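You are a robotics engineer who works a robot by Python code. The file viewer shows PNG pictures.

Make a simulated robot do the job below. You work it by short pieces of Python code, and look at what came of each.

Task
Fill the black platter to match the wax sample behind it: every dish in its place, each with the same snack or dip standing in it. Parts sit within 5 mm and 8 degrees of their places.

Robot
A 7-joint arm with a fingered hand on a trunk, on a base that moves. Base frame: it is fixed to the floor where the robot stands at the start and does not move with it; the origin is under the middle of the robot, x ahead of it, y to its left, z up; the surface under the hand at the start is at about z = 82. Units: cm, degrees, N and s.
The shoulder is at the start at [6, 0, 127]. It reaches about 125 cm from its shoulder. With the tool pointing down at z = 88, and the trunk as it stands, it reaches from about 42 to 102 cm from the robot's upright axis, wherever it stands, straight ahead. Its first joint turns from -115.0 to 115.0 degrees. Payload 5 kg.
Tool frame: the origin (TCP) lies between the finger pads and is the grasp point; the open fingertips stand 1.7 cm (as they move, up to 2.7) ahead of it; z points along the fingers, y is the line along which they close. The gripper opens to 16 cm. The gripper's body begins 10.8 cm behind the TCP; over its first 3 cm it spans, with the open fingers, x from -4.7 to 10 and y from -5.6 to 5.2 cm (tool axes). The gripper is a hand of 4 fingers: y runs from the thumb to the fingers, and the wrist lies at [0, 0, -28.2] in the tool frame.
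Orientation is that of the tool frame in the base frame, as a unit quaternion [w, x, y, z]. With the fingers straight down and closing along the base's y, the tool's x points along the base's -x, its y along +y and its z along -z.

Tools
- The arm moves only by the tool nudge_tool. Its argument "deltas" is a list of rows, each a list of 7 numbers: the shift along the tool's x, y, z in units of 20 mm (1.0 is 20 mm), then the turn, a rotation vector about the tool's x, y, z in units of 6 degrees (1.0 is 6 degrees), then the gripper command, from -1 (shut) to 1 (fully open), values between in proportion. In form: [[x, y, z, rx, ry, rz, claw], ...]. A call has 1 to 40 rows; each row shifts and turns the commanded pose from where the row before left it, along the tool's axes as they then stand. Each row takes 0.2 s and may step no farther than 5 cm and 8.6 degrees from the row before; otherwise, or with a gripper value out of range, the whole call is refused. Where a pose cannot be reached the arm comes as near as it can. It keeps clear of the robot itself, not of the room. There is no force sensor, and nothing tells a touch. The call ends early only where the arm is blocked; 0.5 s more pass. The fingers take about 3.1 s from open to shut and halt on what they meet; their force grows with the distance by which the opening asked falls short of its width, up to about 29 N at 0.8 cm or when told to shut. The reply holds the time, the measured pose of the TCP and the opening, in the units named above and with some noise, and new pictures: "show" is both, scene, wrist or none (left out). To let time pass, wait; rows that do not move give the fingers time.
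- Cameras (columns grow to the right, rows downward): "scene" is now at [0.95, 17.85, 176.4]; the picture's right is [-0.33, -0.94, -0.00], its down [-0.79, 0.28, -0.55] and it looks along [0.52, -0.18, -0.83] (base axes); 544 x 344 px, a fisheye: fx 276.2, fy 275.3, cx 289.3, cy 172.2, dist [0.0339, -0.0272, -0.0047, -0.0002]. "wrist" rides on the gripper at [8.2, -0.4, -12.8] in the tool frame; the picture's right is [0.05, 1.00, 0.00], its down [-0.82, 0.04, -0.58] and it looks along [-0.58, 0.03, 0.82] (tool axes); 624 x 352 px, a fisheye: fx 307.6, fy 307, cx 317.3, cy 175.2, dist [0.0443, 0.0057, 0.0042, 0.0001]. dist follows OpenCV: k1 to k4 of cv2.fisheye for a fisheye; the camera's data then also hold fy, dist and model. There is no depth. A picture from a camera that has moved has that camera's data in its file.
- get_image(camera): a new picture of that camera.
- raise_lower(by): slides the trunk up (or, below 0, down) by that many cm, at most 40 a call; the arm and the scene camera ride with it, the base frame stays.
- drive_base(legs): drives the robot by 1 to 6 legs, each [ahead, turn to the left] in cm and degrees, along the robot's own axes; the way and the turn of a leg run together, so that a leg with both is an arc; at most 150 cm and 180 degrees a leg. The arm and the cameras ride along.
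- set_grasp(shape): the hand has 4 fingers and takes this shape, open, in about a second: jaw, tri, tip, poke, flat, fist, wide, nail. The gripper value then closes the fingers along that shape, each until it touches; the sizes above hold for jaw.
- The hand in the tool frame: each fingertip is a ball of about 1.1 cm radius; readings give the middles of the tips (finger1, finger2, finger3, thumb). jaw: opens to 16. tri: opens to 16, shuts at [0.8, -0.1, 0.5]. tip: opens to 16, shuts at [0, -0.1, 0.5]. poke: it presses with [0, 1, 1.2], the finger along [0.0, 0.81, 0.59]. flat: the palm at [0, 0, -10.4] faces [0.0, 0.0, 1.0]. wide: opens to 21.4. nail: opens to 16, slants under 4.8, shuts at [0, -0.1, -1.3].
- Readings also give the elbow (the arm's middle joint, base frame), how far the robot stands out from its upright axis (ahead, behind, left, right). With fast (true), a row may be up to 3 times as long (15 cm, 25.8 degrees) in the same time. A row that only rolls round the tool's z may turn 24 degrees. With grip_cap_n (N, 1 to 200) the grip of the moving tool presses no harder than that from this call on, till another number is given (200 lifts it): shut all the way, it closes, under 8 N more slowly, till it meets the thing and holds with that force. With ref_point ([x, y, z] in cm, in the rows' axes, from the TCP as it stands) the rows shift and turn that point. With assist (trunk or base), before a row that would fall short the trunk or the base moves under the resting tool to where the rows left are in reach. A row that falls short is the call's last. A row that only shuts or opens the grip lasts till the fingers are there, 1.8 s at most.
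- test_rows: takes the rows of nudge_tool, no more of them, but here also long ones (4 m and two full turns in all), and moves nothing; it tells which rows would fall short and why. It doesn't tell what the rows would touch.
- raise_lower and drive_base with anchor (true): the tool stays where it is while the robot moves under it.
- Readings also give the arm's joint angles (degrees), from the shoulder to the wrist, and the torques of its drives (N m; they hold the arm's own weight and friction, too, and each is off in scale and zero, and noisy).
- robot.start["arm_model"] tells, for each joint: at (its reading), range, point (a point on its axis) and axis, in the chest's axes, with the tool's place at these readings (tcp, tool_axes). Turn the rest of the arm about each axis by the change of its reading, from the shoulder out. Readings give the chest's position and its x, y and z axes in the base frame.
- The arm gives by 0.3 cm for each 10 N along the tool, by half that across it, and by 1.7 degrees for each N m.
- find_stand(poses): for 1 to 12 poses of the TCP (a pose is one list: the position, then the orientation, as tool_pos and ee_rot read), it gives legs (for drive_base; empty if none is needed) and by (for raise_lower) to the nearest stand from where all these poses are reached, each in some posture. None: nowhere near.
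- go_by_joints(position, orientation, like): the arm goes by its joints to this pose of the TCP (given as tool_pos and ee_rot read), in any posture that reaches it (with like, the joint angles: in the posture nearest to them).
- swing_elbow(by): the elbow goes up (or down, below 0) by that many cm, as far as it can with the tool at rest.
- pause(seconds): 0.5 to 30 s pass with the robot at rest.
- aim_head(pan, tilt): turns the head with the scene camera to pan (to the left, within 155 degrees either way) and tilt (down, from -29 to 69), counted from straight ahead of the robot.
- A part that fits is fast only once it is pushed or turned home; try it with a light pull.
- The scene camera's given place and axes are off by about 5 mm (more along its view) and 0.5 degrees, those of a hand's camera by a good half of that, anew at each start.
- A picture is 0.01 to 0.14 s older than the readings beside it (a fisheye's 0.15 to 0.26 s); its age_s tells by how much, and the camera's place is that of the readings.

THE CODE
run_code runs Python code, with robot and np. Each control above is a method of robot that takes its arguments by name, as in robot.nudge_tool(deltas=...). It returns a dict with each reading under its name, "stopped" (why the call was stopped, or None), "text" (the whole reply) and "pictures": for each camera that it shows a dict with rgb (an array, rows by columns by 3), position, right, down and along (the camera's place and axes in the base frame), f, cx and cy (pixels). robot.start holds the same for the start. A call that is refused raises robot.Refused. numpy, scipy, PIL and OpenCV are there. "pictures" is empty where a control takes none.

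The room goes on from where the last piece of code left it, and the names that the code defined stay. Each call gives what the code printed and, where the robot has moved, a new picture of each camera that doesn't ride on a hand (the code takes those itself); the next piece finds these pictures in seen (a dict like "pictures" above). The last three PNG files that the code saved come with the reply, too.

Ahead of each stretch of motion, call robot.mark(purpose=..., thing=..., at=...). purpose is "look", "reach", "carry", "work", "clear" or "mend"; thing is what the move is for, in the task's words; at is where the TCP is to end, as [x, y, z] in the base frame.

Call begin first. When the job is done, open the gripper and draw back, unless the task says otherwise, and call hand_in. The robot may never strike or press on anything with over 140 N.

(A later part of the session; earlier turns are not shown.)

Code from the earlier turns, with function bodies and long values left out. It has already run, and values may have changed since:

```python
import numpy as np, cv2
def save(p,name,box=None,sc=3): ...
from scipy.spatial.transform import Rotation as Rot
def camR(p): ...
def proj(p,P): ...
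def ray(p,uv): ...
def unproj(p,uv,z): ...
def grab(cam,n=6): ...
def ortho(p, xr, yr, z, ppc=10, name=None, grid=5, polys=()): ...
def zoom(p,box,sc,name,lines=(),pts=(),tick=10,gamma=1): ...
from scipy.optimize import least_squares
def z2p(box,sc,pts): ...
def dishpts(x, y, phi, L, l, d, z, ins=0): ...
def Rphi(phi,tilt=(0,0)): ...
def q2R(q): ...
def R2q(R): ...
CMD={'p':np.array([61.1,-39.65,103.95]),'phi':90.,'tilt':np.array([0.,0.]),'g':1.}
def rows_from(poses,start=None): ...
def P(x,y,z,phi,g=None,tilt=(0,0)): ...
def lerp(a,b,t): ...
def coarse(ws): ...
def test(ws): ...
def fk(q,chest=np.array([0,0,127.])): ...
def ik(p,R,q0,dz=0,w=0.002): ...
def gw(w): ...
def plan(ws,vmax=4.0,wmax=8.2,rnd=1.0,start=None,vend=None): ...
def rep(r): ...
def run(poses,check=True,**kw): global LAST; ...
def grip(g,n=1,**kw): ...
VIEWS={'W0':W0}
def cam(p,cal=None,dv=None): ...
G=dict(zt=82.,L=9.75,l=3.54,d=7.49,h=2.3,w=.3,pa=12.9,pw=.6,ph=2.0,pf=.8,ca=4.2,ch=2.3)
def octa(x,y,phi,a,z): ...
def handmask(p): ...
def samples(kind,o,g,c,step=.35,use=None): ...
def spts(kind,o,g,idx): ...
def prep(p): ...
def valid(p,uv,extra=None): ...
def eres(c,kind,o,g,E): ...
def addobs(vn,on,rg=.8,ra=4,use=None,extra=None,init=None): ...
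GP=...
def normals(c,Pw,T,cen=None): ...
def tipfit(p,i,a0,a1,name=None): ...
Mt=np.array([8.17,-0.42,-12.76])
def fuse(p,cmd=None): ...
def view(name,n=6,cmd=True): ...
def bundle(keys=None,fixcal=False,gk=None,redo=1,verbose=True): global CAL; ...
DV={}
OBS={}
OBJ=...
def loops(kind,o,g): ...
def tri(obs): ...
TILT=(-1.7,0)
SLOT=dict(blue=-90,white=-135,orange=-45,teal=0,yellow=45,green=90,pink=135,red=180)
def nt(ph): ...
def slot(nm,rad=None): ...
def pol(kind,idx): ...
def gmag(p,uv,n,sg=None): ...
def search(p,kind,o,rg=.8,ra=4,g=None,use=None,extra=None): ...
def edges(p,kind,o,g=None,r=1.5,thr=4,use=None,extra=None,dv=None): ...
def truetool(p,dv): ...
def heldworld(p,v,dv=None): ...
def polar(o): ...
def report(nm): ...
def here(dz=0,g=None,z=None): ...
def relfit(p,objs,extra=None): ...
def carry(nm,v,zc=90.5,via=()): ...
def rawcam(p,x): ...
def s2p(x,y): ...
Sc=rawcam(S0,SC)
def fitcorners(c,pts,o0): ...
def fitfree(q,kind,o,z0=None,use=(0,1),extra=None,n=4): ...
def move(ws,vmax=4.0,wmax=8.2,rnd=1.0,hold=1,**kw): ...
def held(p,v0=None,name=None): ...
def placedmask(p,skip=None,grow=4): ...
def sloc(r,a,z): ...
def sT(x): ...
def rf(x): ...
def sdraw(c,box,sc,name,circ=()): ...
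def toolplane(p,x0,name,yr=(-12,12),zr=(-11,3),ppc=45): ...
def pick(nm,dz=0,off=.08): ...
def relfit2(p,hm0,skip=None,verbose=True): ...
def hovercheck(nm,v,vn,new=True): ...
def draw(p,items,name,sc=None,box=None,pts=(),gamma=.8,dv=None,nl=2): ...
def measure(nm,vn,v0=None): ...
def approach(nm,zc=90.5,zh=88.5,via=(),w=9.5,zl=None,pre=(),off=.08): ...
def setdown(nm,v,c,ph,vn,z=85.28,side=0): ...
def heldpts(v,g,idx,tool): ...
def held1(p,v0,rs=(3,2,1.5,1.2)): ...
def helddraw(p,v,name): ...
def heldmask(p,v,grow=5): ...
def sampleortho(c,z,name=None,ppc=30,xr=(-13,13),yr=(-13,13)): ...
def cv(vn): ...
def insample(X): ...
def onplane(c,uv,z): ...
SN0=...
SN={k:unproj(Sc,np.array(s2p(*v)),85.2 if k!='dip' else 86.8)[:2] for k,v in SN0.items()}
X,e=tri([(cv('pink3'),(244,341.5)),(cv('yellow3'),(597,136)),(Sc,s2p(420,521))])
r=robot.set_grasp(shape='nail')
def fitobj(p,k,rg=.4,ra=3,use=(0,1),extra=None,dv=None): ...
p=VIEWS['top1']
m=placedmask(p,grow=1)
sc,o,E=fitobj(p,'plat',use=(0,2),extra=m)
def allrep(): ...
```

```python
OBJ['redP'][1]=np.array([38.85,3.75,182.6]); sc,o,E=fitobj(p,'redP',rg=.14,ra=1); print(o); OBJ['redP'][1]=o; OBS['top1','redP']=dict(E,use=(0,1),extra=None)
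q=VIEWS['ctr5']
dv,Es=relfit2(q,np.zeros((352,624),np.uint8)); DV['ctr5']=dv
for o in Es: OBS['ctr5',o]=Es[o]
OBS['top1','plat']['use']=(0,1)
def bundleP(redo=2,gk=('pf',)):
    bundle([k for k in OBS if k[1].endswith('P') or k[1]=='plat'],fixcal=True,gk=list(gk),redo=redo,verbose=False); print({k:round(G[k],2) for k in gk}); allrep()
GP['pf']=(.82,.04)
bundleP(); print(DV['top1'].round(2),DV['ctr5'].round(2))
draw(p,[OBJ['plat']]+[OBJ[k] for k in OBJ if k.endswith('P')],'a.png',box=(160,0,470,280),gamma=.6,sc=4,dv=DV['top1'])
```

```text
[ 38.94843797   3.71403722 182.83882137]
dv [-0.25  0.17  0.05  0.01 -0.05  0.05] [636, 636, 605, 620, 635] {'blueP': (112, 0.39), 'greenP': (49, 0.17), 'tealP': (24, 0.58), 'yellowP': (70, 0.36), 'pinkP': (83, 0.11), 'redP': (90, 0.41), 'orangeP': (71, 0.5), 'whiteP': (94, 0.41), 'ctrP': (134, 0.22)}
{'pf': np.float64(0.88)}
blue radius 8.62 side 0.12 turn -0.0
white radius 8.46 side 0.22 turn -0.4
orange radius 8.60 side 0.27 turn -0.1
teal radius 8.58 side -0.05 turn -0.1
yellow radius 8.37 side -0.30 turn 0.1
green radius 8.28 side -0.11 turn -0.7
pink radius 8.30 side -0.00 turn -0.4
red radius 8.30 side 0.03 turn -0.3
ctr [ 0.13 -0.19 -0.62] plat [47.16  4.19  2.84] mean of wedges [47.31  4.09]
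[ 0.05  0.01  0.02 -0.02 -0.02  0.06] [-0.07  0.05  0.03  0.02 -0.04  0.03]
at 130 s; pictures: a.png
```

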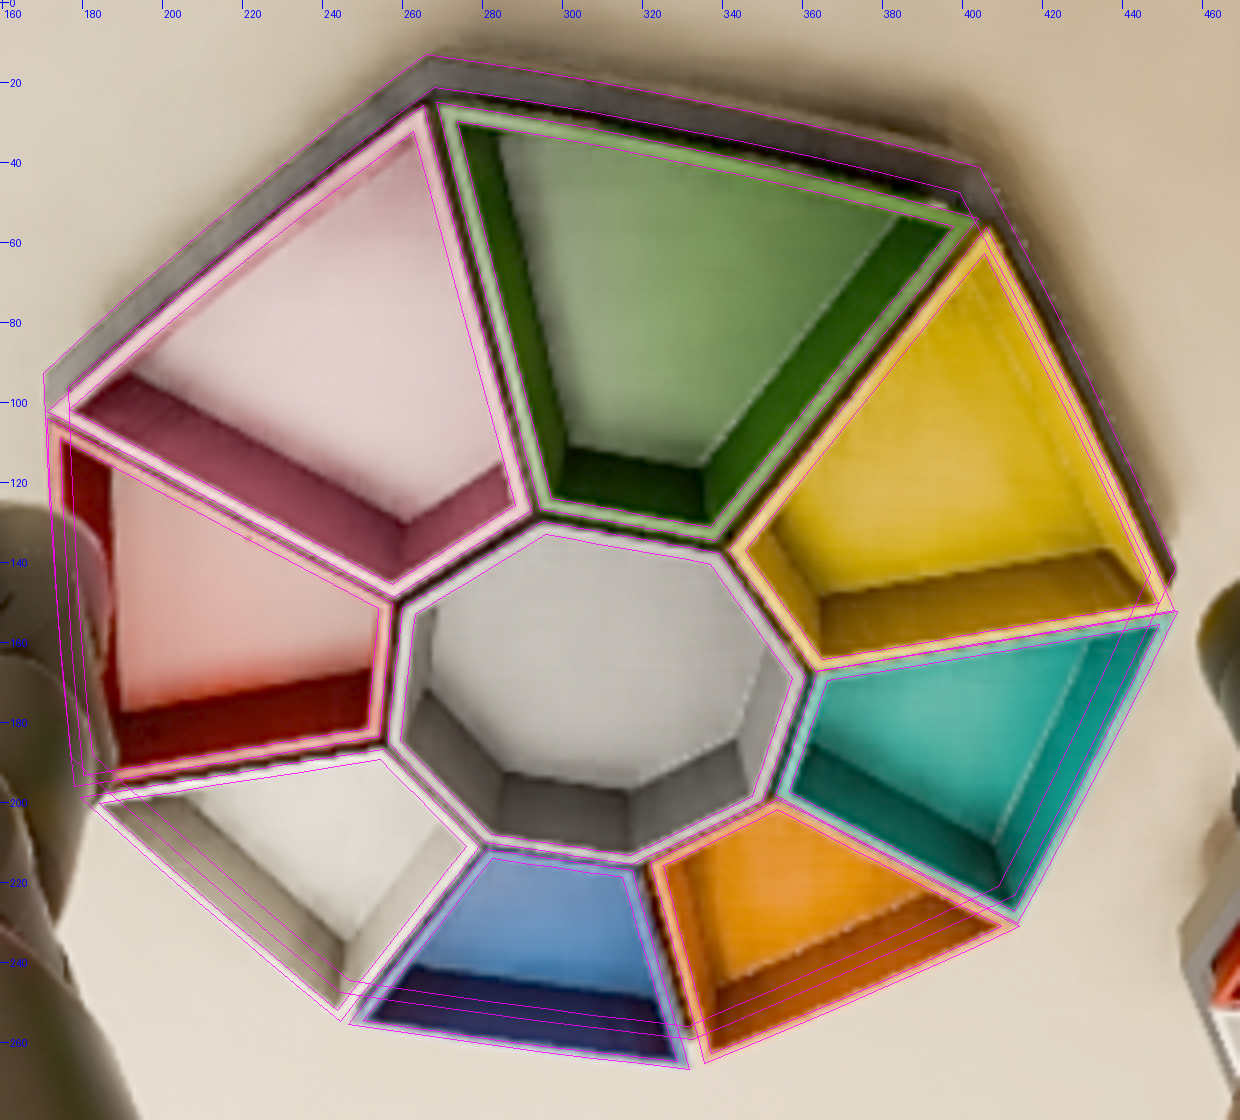

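```python
r=move([P(43.2,38.05,91,127,gw(4.3),(0,0))])
p=view('pk0',6,cmd=False); save(p,'a.png',None,2.3); toolplane(p,0.,'b.png',yr=(-8,8),zr=(-7,4),ppc=70)
```

```text
t 133.4 stop None pos [43.31, 38.05, 90.56] err [ 0.11  0.   -0.44] rot err [-0.47 -0.04  0.34] w 4.23 
  tips [[2.96, 12.29, -1.27], [-0.03, 3.15, -1.15], [-3.04, 12.54, -1.52], [-0.02, -3.53, -1.36]] 
  q [-41.4, 55.2, 4.8, 117.9, -30.2, 8.4, -53.1]
at 133 s; pictures: scene, a.png, b.png
```

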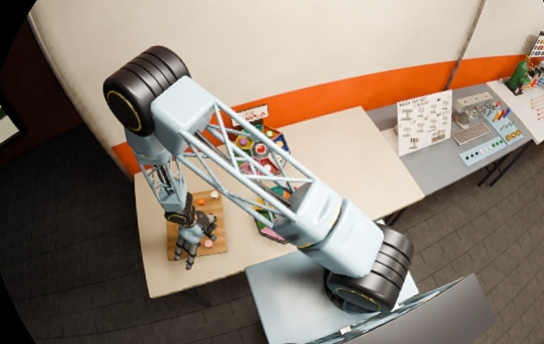

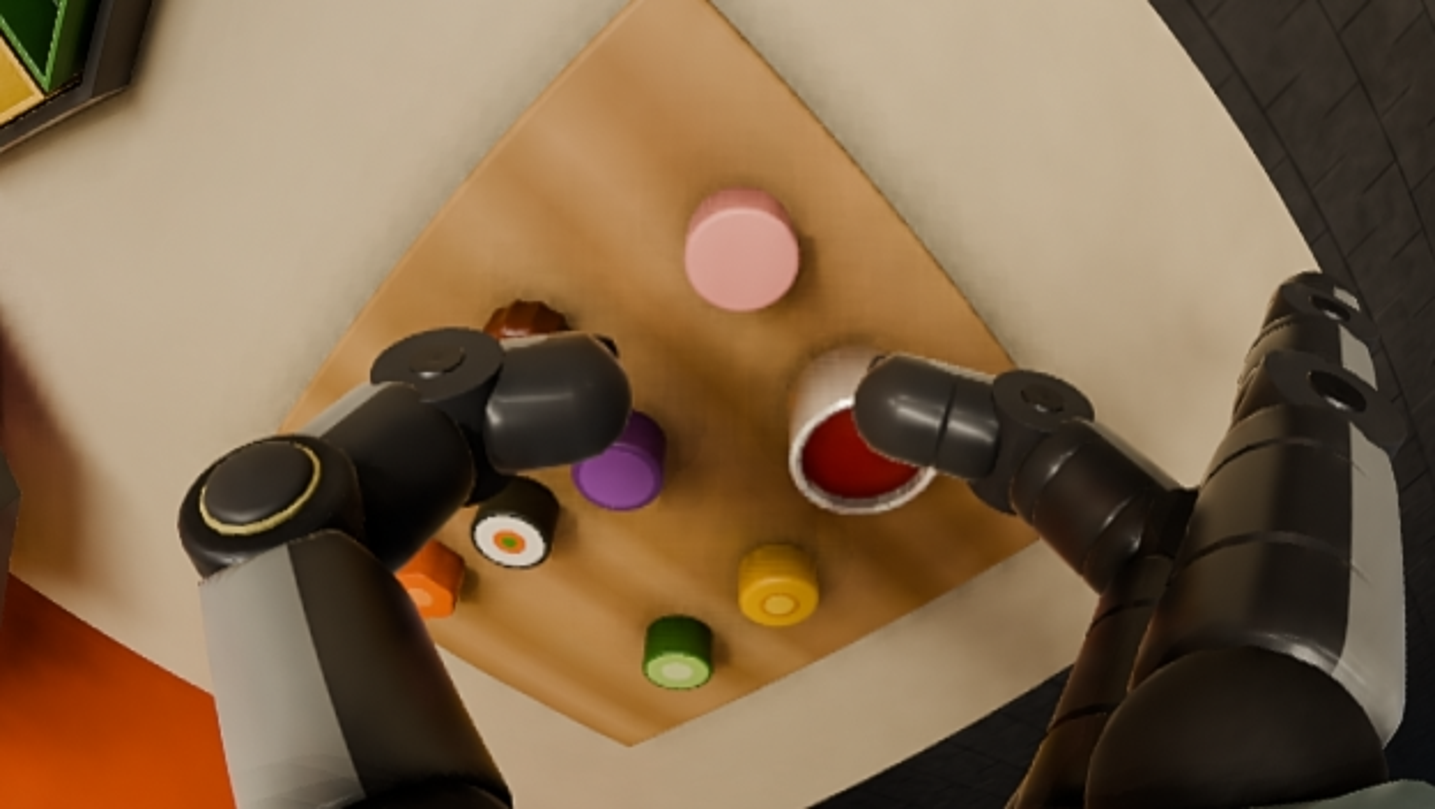

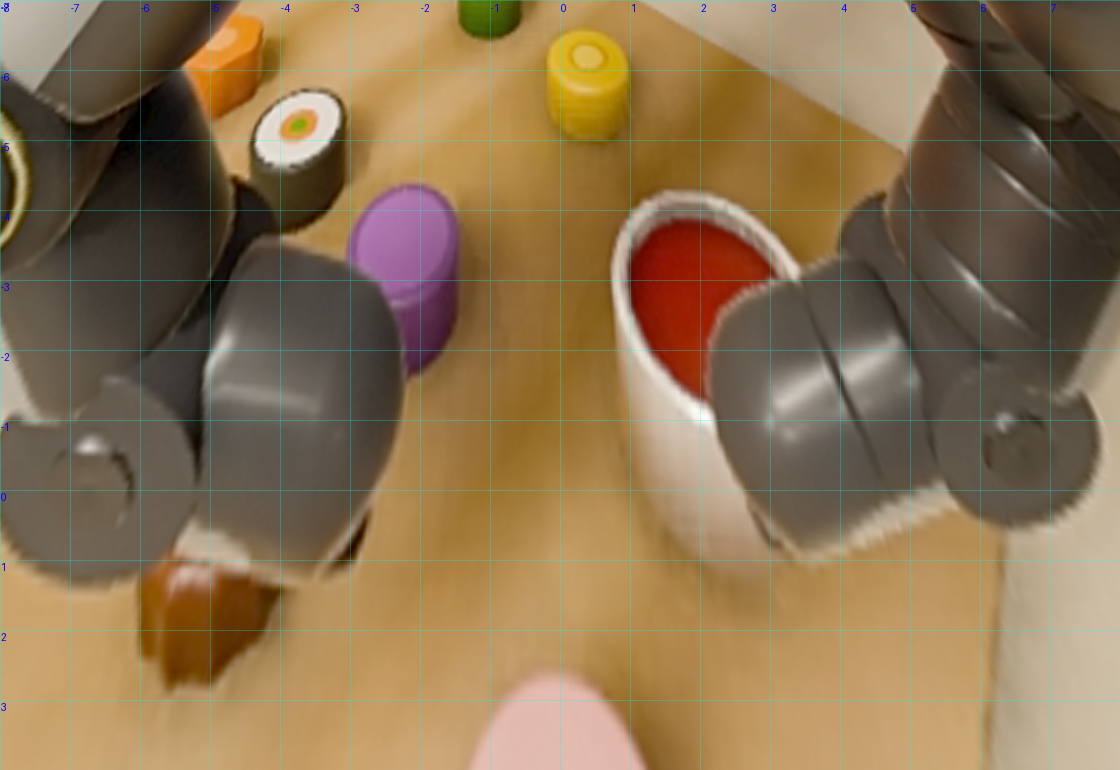

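```python
r=robot.set_grasp(shape='tip'); LAST=r; CMD['g']=1.; rep(r)
p=view('pk1',8,cmd=False); zoom(p,(160,60,440,320),4.5,'a.png',tick=20)
```

```text
t 134.3 stop None pos [43.31, 38.02, 90.56] err [ 0.11 -0.03 -0.44] rot err [-0.47 -0.04  0.2 ] w 15.09 
  tips [[2.96, 12.29, -1.27], [0.02, 8.66, 0.67], [-3.04, 12.54, -1.52], [-0.03, -8.71, 0.58]] 
  q [-41.4, 55.2, 4.8, 117.9, -30.2, 8.4, -53.1]
at 134 s; pictures: scene, a.png
```

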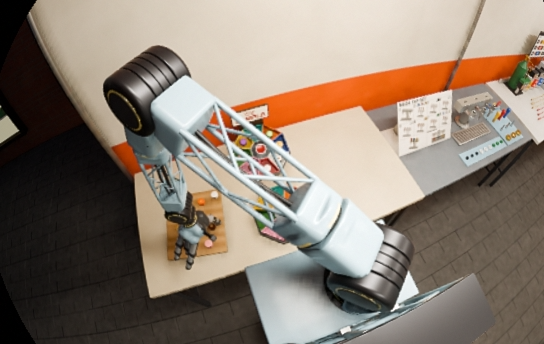

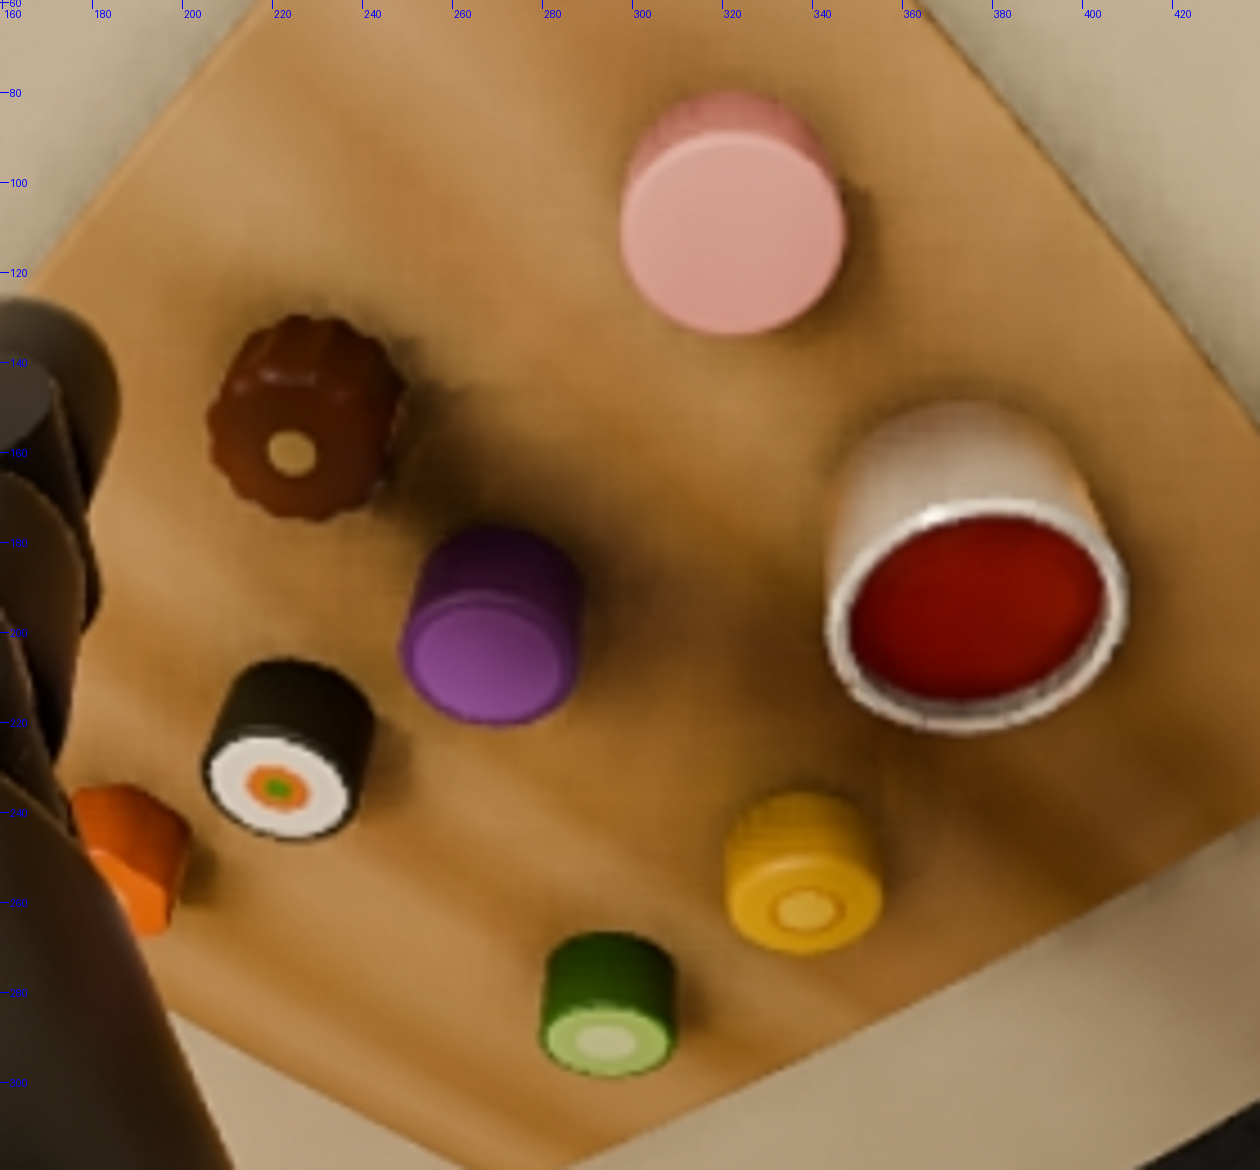

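```python
pk=cv('pk1'); print(p['raw']['tool'][0],p['raw']['position']-p['tool'][1]@Mt)
Z=lambda x,y: z2p((160,60),4.5,[(x,y)])[0]
T={}
for nm,obs_ in dict(pinks=[(pk,Z(733,231)),(cv('white3'),(68.5,308))],choc=[(pk,Z(292,453)),(cv('white3'),(24.3,270.8)),(cv('pink3'),(392,337))],purple=[(pk,Z(487,660)),(cv('white3'),(9.7,276))],
   cuc=[(pk,Z(606,1042)),(cv('pink0'),(619,182))],dip=[(pk,Z(976,614)),(cv('white3'),(42.5,320.3))],sushi=[(pk,Z(278,789)),(Sc,s2p(311,654))],cheese=[(pk,Z(805,910)),(Sc,s2p(200,733))],carrot=[(cv('pink0'),(597.2,99)),(cv('pk0'),(182.5,259))]).items():
    X,e=tri(obs_); T[nm]=X; print(nm,X.round(2),e)
def circ(x,y,z,r,n=40): s=np.linspace(0,2*np.pi,n); return np.stack([x+r*np.cos(s),y+r*np.sin(s),np.full(n,z)],1)
L=[]
for nm,X in T.items():
    r=1.57 if nm!='dip' else 2.45
    L+=[proj(pk,circ(X[0],X[1],85.15 if nm!='dip' else X[2],r)),proj(pk,circ(X[0],X[1],83.15,r if nm!='dip' else 2.2))]
zoom(p,(160,60,440,320),4.5,'a.png',L,tick=20)
```

```text
[43.31 38.02 90.56] [43.31312427 38.18535245 90.55933346]
pinks [43.15 37.97 85.01] [array([-0.2,  0.4]), array([0.2, 0. ])]
choc [50.34 35.   85.12] [array([ 0.3, -0.4]), array([-0.1,  0.1]), array([-0.2,  0.1])]
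purple [51.94 39.87 85.07] [array([-0.1,  0.1]), array([ 0.1, -0. ])]
cuc [59.75 48.38 85.2 ] [array([-0.2, -0.6]), array([0.2, 0.7])]
dip [45.13 44.68 86.4 ] [array([-0.2,  0.5]), array([ 0.3, -0. ])]
sushi [57.67 38.72 84.86] [array([0.3, 0.1]), array([ 0.1, -0. ])]
cheese [53.49 48.79 84.97] [array([-0.3,  0.1]), array([-0. ,  0.1])]
carrot [63.17 37.28 85.27] [array([0.1, 0.5]), array([-0.2, -0.3])]
at 134 s; pictures: a.png
```

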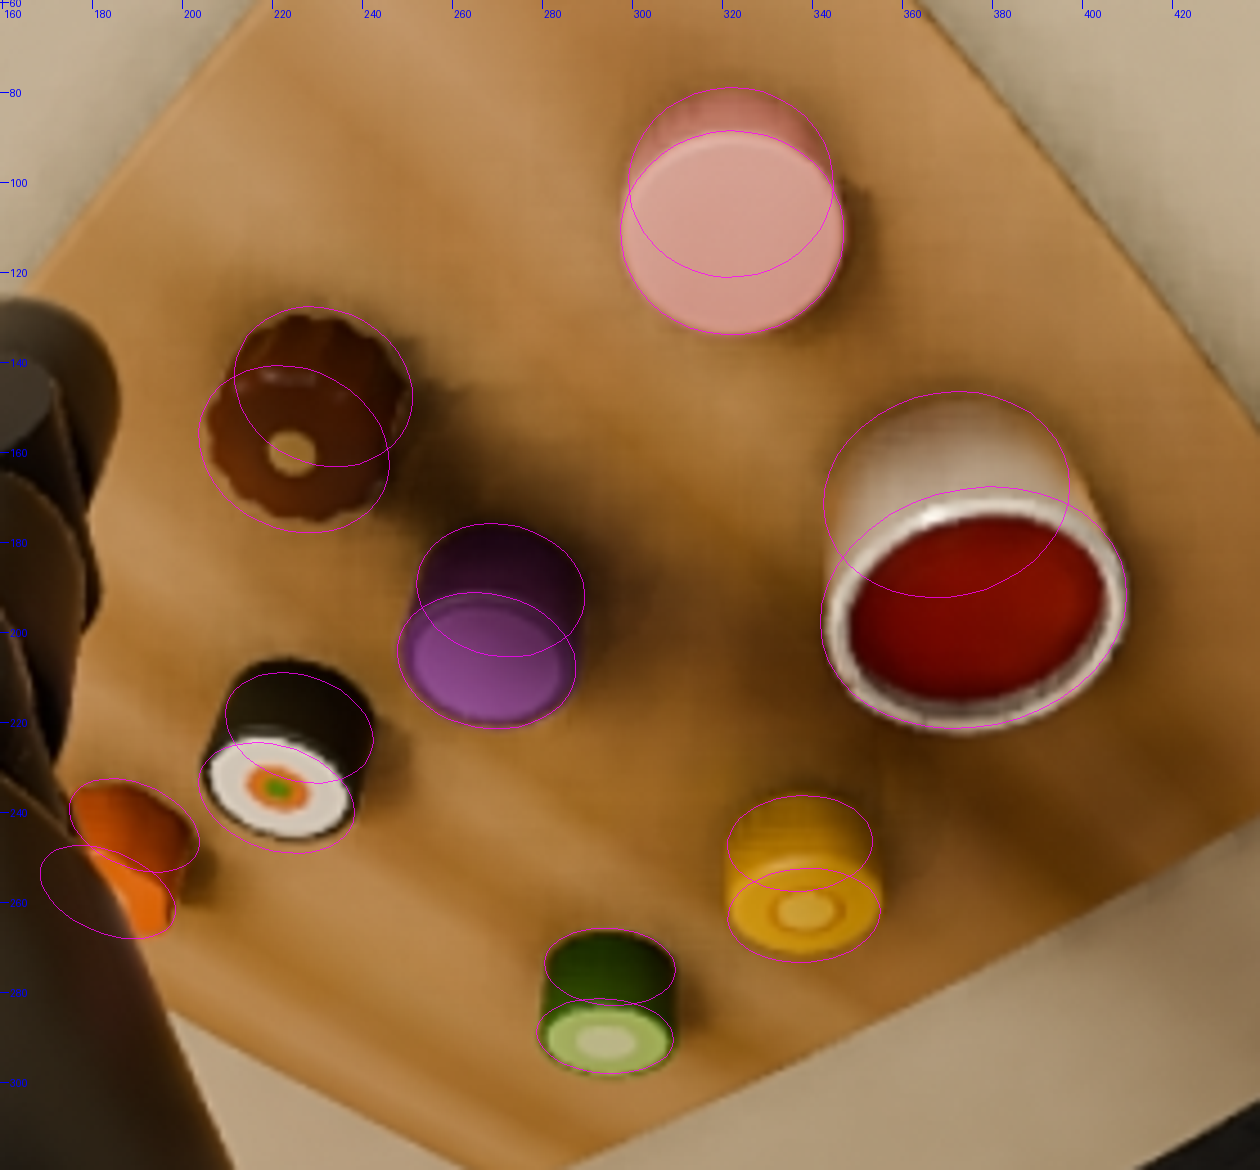

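```python
for nm,uv in dict(sushi=Z(278,789),cheese=Z(805,910)).items(): T[nm]=unproj(pk,uv,85.15)
T['marsh']=np.array([64.95,30.8,85.15]); SN={k:v[:2].copy() for k,v in T.items()}; print({k:v.round(2).tolist() for k,v in SN.items()})
r=robot.test_rows(deltas=[[0,0,0,0,0,0,1]]); print(r['text'])
R=Rphi(CMD['phi'],CMD['tilt']); print((CMD['p']+np.array(LAST['fingertips'])@R.T).round(2))
print(LAST['text'])
print(fk(np.array(LAST['joint angles']),np.array(LAST['chest position']))[0])
```

```text
{'pinks': [43.15, 37.97], 'choc': [50.34, 35.0], 'purple': [51.94, 39.87], 'cuc': [59.75, 48.38], 'dip': [45.13, 44.68], 'sushi': [57.36, 38.6], 'cheese': [53.3, 48.64], 'carrot': [63.17, 37.28], 'marsh': [64.95, 30.8]}
every row is in reach
fingertips at the last pose, as now bent (base frame): [[33.4, 46.0, 92.1], [37.8, 45.1, 90.0], [38.0, 49.8, 92.2], [48.6, 30.9, 90.3]]
[[33.44 46.08 92.27]
 [37.97 44.95 90.33]
 [38.08 49.89 92.52]
 [48.47 31.11 90.42]]
time_s: 134.3
tool_pos: [43.31, 38.02, 90.56]
ee_rot: [-0.001, -0.319, 0.948, -0.004]
gripper_width: 15.09
shape: tip
fingertips: [[2.96, 12.29, -1.27], [0.02, 8.66, 0.67], [-3.04, 12.54, -1.52], [-0.03, -8.71, 0.58]]
joint angles: [-41.4, 55.2, 4.8, 117.9, -30.2, 8.4, -53.1]
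joint torques: [-2.23, -31.73, -0.08, 0.82, 0.62, -0.16, 0.37]
elbow: [38.26, 28.91, 163.84]
trunk travel left (down, up): [-74.5, 24.5]
robot x, y, heading: [-0.16, -0.04, -0.2]
stands out: [50.5, 31.0, 51.6, 35.0]
chest position: [0.11, -0.03, 138.94]
chest axes: [[1.0, 0.0, -0.0001], [0.0, 1.0, -0.0003], [0.0001, 0.0003, 1.0]]
head pan, tilt: [-19.4, 56.5]
[43.39044349 37.91195227 90.62779604]
at 134 s; pictures: scene
```

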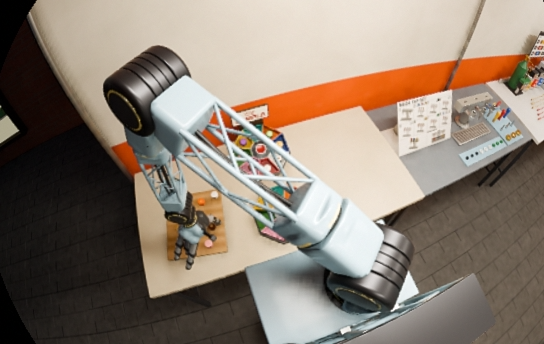

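```python
x,y=SN['pinks']; n,t=nt(127); gp=SN['pinks']+.1*n
ps=plan([P(*gp,85.55,127,gw(4.8),TILT)],vmax=.65); print(len(ps))
r=run(ps+[ps[-1]]*2)
def snackfit(p,x0,r=1.55,name=None,free_z=False,box=(230,60,410,240),dv=None,ext=None,rs=(5,3,2)):
    # fit the outline (top's far half and sides) of an upright cylinder; x0 = x,y,ztop
    prep(p); c=cam(p,None,dv); x=np.array(x0,float); v=c['position']-x; a0=np.arctan2(v[1],v[0])
    an=a0+np.radians(np.r_[np.linspace(-50,50,30),np.linspace(125,235,40)])
    def pts(x): return np.stack([x[0]+r*np.cos(an),x[1]+r*np.sin(an),np.r_[np.full(30,x[2]-2.),np.full(40,x[2]-.08)]],1)
    for rr in rs:
        Pw=pts(x); Tn=np.stack([-np.sin(an),np.cos(an),0*an],1); uv,nn=normals(c,Pw,Tn,x)
        s=np.arange(-rr,rr+.01,.1); m=gmag(p,uv[None]+s[:,None,None]*nn[None],nn); j=m.argmax(0); ok=(j>0)&(j<len(s)-1)&(m.max(0)>2); e=uv+s[j][:,None]*nn
        if free_z: f=least_squares(lambda w:((proj(c,pts(w))-e)*nn).sum(1)[ok],x,loss='cauchy',f_scale=.5); x=f.x
        else: f=least_squares(lambda w:((proj(c,pts(np.r_[w,x[2]]))-e)*nn).sum(1)[ok],x[:2],loss='cauchy',f_scale=.5); x[:2]=f.x
    if name: zoom(p,box,5,name,[proj(c,circ(x[0],x[1],x[2]-.08,r)),proj(c,circ(x[0],x[1],x[2]-2,r))],e[ok],tick=20,gamma=.75)
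    return x
p=view('pk2',5,cmd=False); x=snackfit(p,[*SN['pinks'],85.12],name='a.png'); t_,R_=p['tool']; print(x,(R_.T@(x-t_)).round(2)); print((t_+p['tips']@R_.T).round(2))
```

```text
11
t 137.5 stop None pos [43.27, 38.0, 85.26] err [ 0.18 -0.05 -0.29] rot err [-0.31  0.17  0.2 ] w 4.81 
  tips [[3.02, 11.78, -0.87], [0.02, 3.28, 0.6], [-2.99, 12.41, -1.42], [-0.1, -3.77, 0.45]] 
  q [-40.8, 61.4, 4.5, 114.9, -31.0, 4.7, -53.3]
[43.2805174 37.9702287 85.12     ] [ 0.04 -0.04  0.11]
[[33.79 45.57 86.43]
 [41.28 40.64 84.72]
 [38.21 49.69 86.95]
 [45.64 35.09 84.69]]
at 138 s; pictures: scene, a.png
```

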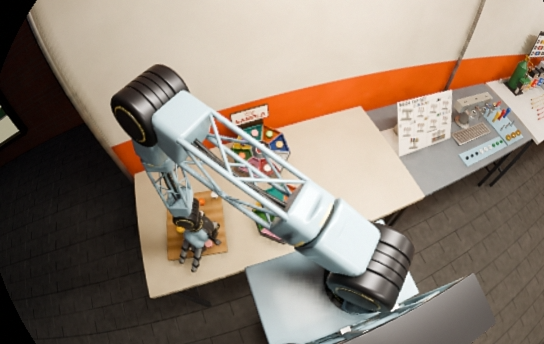

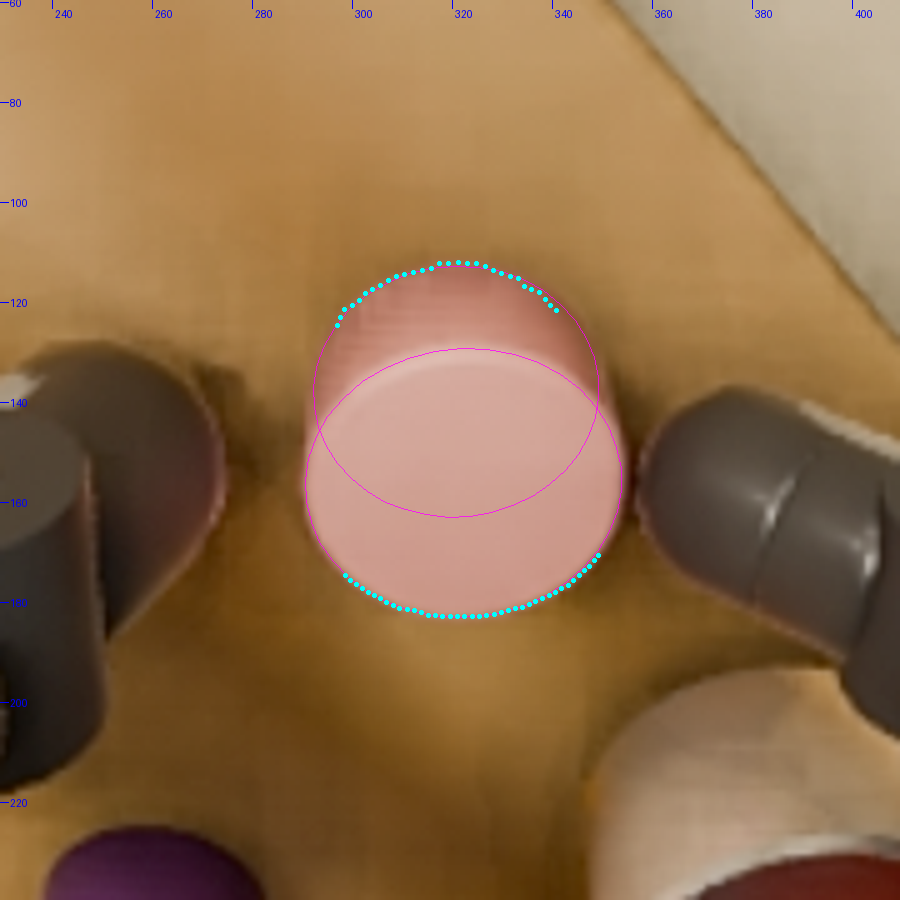

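```python
r=grip(-1,1,grip_cap_n=8)
p=view('pk3',5,cmd=False); x=snackfit(p,x,name='a.png'); t_,R_=p['tool']; hs=R_.T@(x-t_); print(x,hs.round(2)); print((t_+p['tips']@R_.T).round(2))
```

```text
t 139.2 stop None pos [43.26, 38.02, 85.24] err [ 0.17 -0.03 -0.31] rot err [-0.52  0.1   0.2 ] w 2.91 
  tips [[2.97, 11.32, -0.44], [0.06, 2.38, 0.53], [-3.0, 11.36, -0.63], [-0.05, -2.53, 0.4]] 
  q [-40.8, 61.4, 4.4, 114.9, -31.0, 4.7, -53.3]
[43.30128288 37.9788627  85.12      ] [ 0.02 -0.06  0.09]
[[34.09 45.25 85.95]
 [41.79 39.9  84.74]
 [38.82 48.89 86.09]
 [44.85 36.05 84.75]]
at 139 s; pictures: scene, a.png
```

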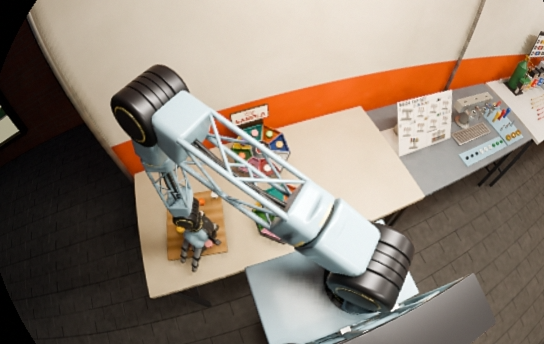

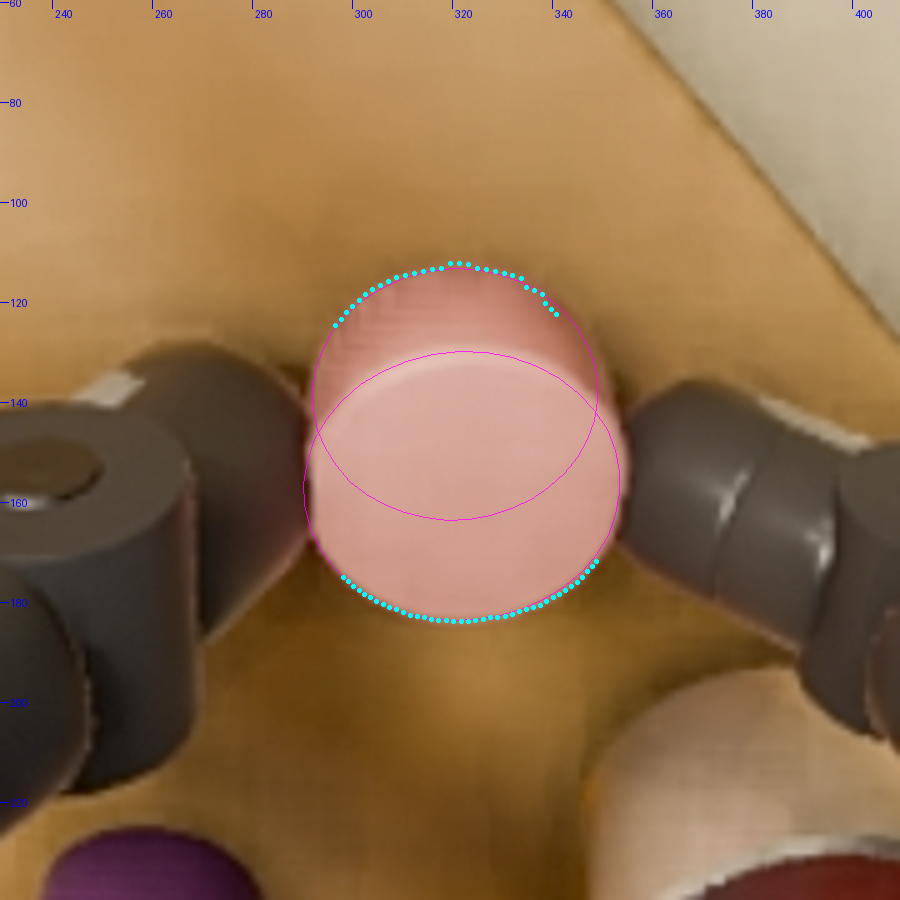

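```python
DEST=dict(pinks='teal',purple='yellow',carrot='green',choc='pink',marsh='red',sushi='white',cheese='blue',cuc='orange')
NAME=dict(pinks='pink snack',purple='purple snack',carrot='carrot',choc='chocolate',marsh='marshmallow',sushi='sushi',cheese='yellow snack',cuc='cucumber',dip='dip')
PLACED={}
def spot(sn):
    if sn=='dip': return (OBJ['ctrP'][1][:2]+OBJ['plat'][1][:2])/2
    d=DEST[sn]; o=OBJ[d+'P'][1]; s=slot(d,8.32); return .7*(o[:2]+.6*nt(o[2])[0])+.3*(s[:2]+.6*nt(s[2])[0])
def cylmask(p,items,dv=None,grow=4):
    m=np.zeros(p['rgb'].shape[:2],np.uint8); c=cam(p,None,dv)
    for x,r,h in items:
        cv2.fillConvexPoly(m,cv2.convexHull(proj(c,np.r_[circ(x[0],x[1],x[2],r),circ(x[0],x[1],x[2]-h,r)]).astype(np.int32)),1)
    return cv2.dilate(m,np.ones((2*grow+1,2*grow+1),np.uint8))
def scarry(sn,hs,phi,zc=91,zh=89.2,via=(),zl=None):
    R=Rphi(phi,TILT); tg=spot(sn)-(R@hs)[:2]
    robot.mark(purpose='carry',thing=NAME[sn],at=[*tg,87])
    return move([here(z=zl or zc-1.5)]+list(via)+[P(*tg,zc,phi,-1,TILT),P(*tg,zh,phi,-1,TILT)],rnd=1.4,vmax=3.6)
def scheck(sn,hs,vn,r=1.55,h=2.):
    p=view(vn,4,cmd=False); t_,R_=p['tool']; x0=t_+R_@hs
    x=snackfit(p,x0,name='a.png',rs=(4,2.5,2)) if sn!='dip' else x0; h2=R_.T@(x-t_); print('seat',hs.round(2),'->',h2.round(2))
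    m=cylmask(p,[(x,r,h)]); dv,Es=relfit2(p,m); DV[vn]=dv
    for o in Es: OBS[vn,o]=Es[o]
    t2,R2=truetool(p,dv); c=t2+R2@hs; print('off',(c[:2]-spot(sn)).round(2),'tcp z',t2[2].round(2),'read',LAST['tool_pos'][2],'cmd',CMD['p'][2].round(2))
    draw(p,[OBJ['plat']]+[OBJ[k] for k in OBJ if k.endswith('P')],'b.png',box=(0,0,624,352),gamma=.6,dv=dv,sc=2.3)
    return c,(t2[2]+t_[2])/2-CMD['p'][2]
scarry('pinks',hs,127); c,ez=scheck('pinks',hs,'pk4')
```

```text
t 142.5 stop None pos [56.44, 4.75, 88.88] err [ 0.21  0.09 -0.32] rot err [-0.34  0.28  0.2 ] w 2.89 
  tips [[2.94, 9.44, 0.43], [0.06, 2.38, 0.53], [-2.99, 9.7, 0.48], [-0.05, -2.53, 0.4]] 
  q [2.2, 57.0, 7.6, 119.9, -49.3, 7.1, -75.9]
seat [ 0.02 -0.06  0.09] -> [0.01 0.01 0.09]
dv [ 0.03 -0.03  0.08  0.01 -0.01 -0.15] [479, 477, 476, 406, 477] {'greenP': (126, 0.16), 'tealP': (75, 0.19), 'yellowP': (78, 0.19), 'pinkP': (49, 0.15), 'orangeP': (97, 0.3), 'ctrP': (71, 0.29)}
off [0.1  0.08] tcp z 88.96 read 88.88 cmd 89.2
at 142 s; pictures: scene, a.png, b.png
```

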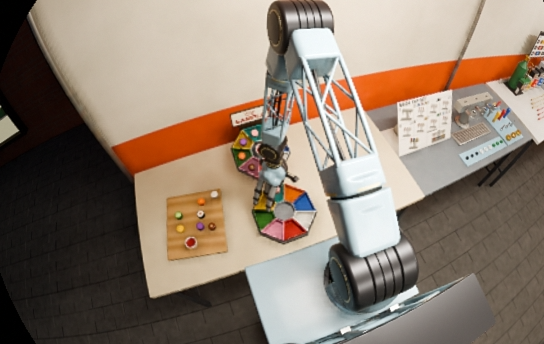

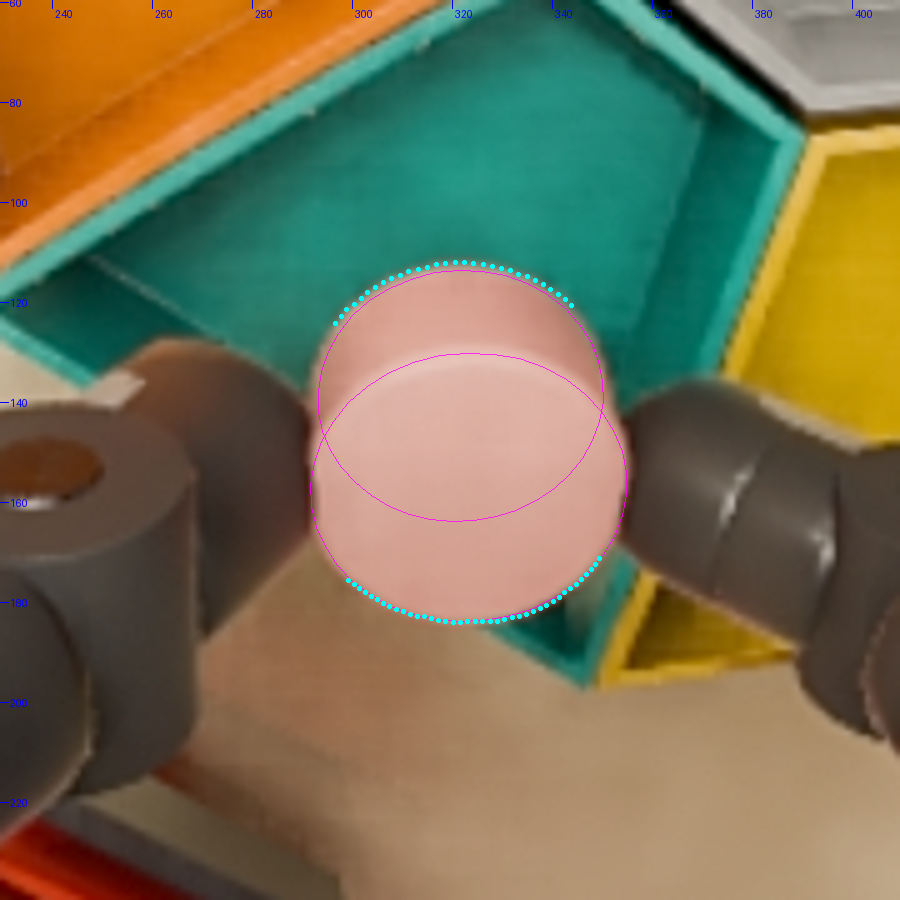

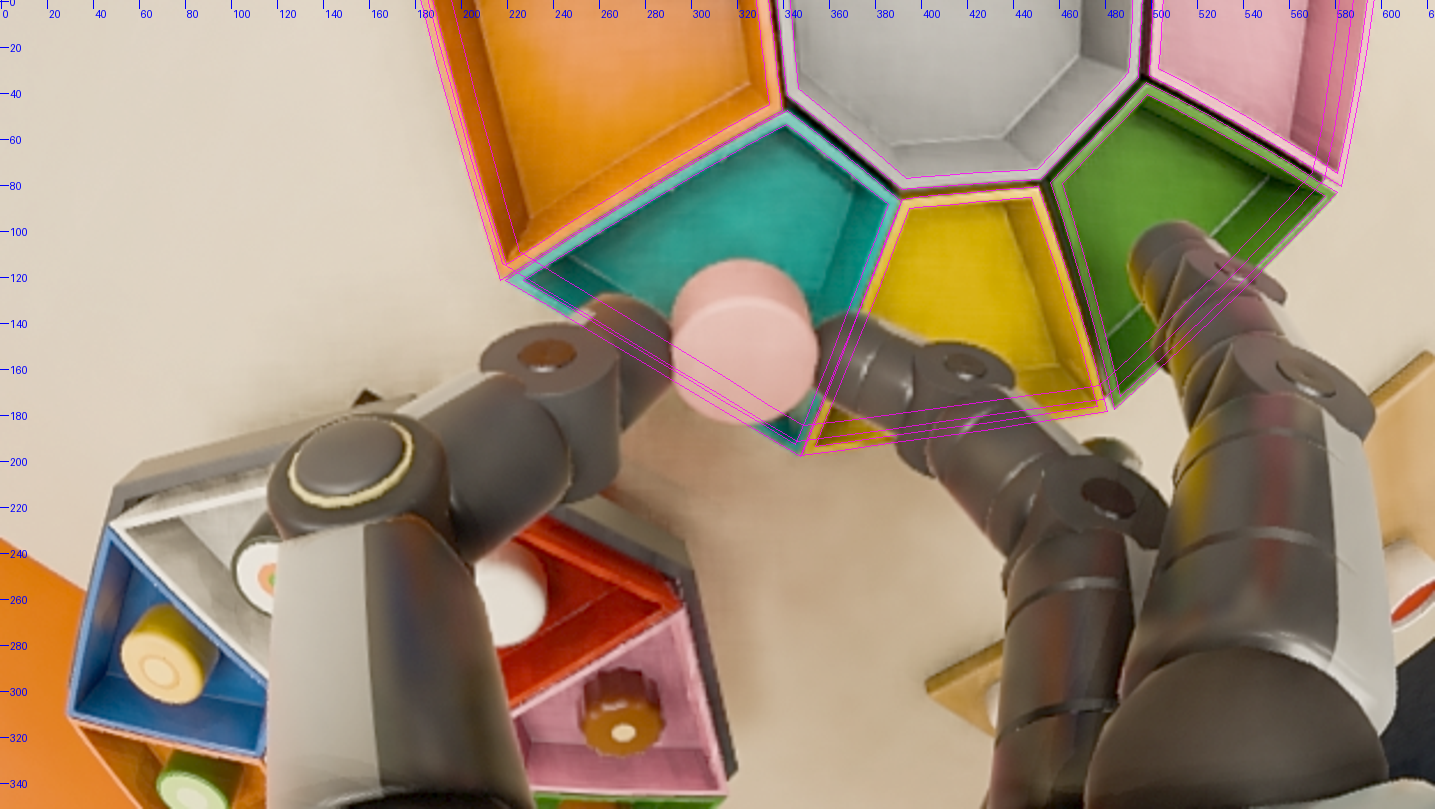

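```python
def resync(dp,drot):
    R=Rot.from_rotvec(np.radians(drot)).as_matrix()@Rphi(CMD['phi'],CMD['tilt'])
    f=least_squares(lambda x:Rot.from_matrix(Rphi(x[0],x[1:]).T@R).as_rotvec()*57,np.r_[CMD['phi'],CMD['tilt']])
    CMD.update(p=CMD['p']+dp,phi=f.x[0],tilt=f.x[1:])
phi=CMD['phi']; resync(np.array([.15,.05,-.28]),[-.25,.15,.2])
def sdrop(sn,c,ez,vn,phi,ztcp=86.88,w=3.9):
    tg=CMD['p'][:2]+(spot(sn)-c[:2])*.9
    move([P(*tg,ztcp-ez,phi,None,TILT)],vmax=1.0,hold=1)
    robot.mark(purpose='clear',thing=NAME[sn],at=[*tg,91])
    grip(gw(w))
    p=view(vn,4,cmd=False); zt=G['zt']+G['pf']+.3+2.0
    m=cylmask(p,[(np.r_[spot(sn),zt],1.9,2)]); dv,Es=relfit2(p,m); DV[vn]=dv
    for o in Es: OBS[vn,o]=Es[o]
    x=snackfit(p,np.r_[spot(sn),zt],name='a.png',dv=dv,rs=(8,4,2)); PLACED[sn]=x; d=x[:2]-spot(sn); print(sn,'off',d.round(2),np.hypot(*d).round(2))
    draw(p,[OBJ['plat']]+[OBJ[k] for k in OBJ if k.endswith('P')],'b.png',box=(0,0,624,352),gamma=.6,dv=dv,sc=2.3)
sdrop('pinks',c,0,'pk5',phi)
```

```text
t 143.7 stop None pos [56.1, 4.64, 87.08] err [-0.19  0.    0.2 ] rot err [-0.02  0.03  0.09] w 2.89 
  tips [[2.94, 9.44, 0.43], [0.06, 2.38, 0.53], [-2.99, 9.7, 0.48], [-0.05, -2.53, 0.4]] 
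  q [0.7, 59.1, 5.7, 119.2, -49.7, 4.5, -75.3]
t 145.2 stop None pos [56.12, 4.64, 87.11] err [-0.17  0.    0.23] rot err [-0.02  0.03  0.09] w 3.88 
  tips [[3.01, 10.87, -0.29], [0.02, 2.97, 0.56], [-2.99, 11.09, -0.31], [-0.03, -3.19, 0.34]] 
  q [0.7, 59.1, 5.7, 119.2, -49.7, 4.5, -75.3]
dv [ 0.02 -0.04  0.18 -0.08 -0.12  0.02] [514, 247, 514, 306, 514] {'greenP': (123, 0.18), 'tealP': (116, 0.21), 'yellowP': (93, 0.26), 'pinkP': (51, 0.15), 'orangeP': (102, 0.18), 'ctrP': (75, 0.32)}
pinks off [0.01 0.1 ] 0.1
at 145 s; pictures: scene, a.png, b.png
```

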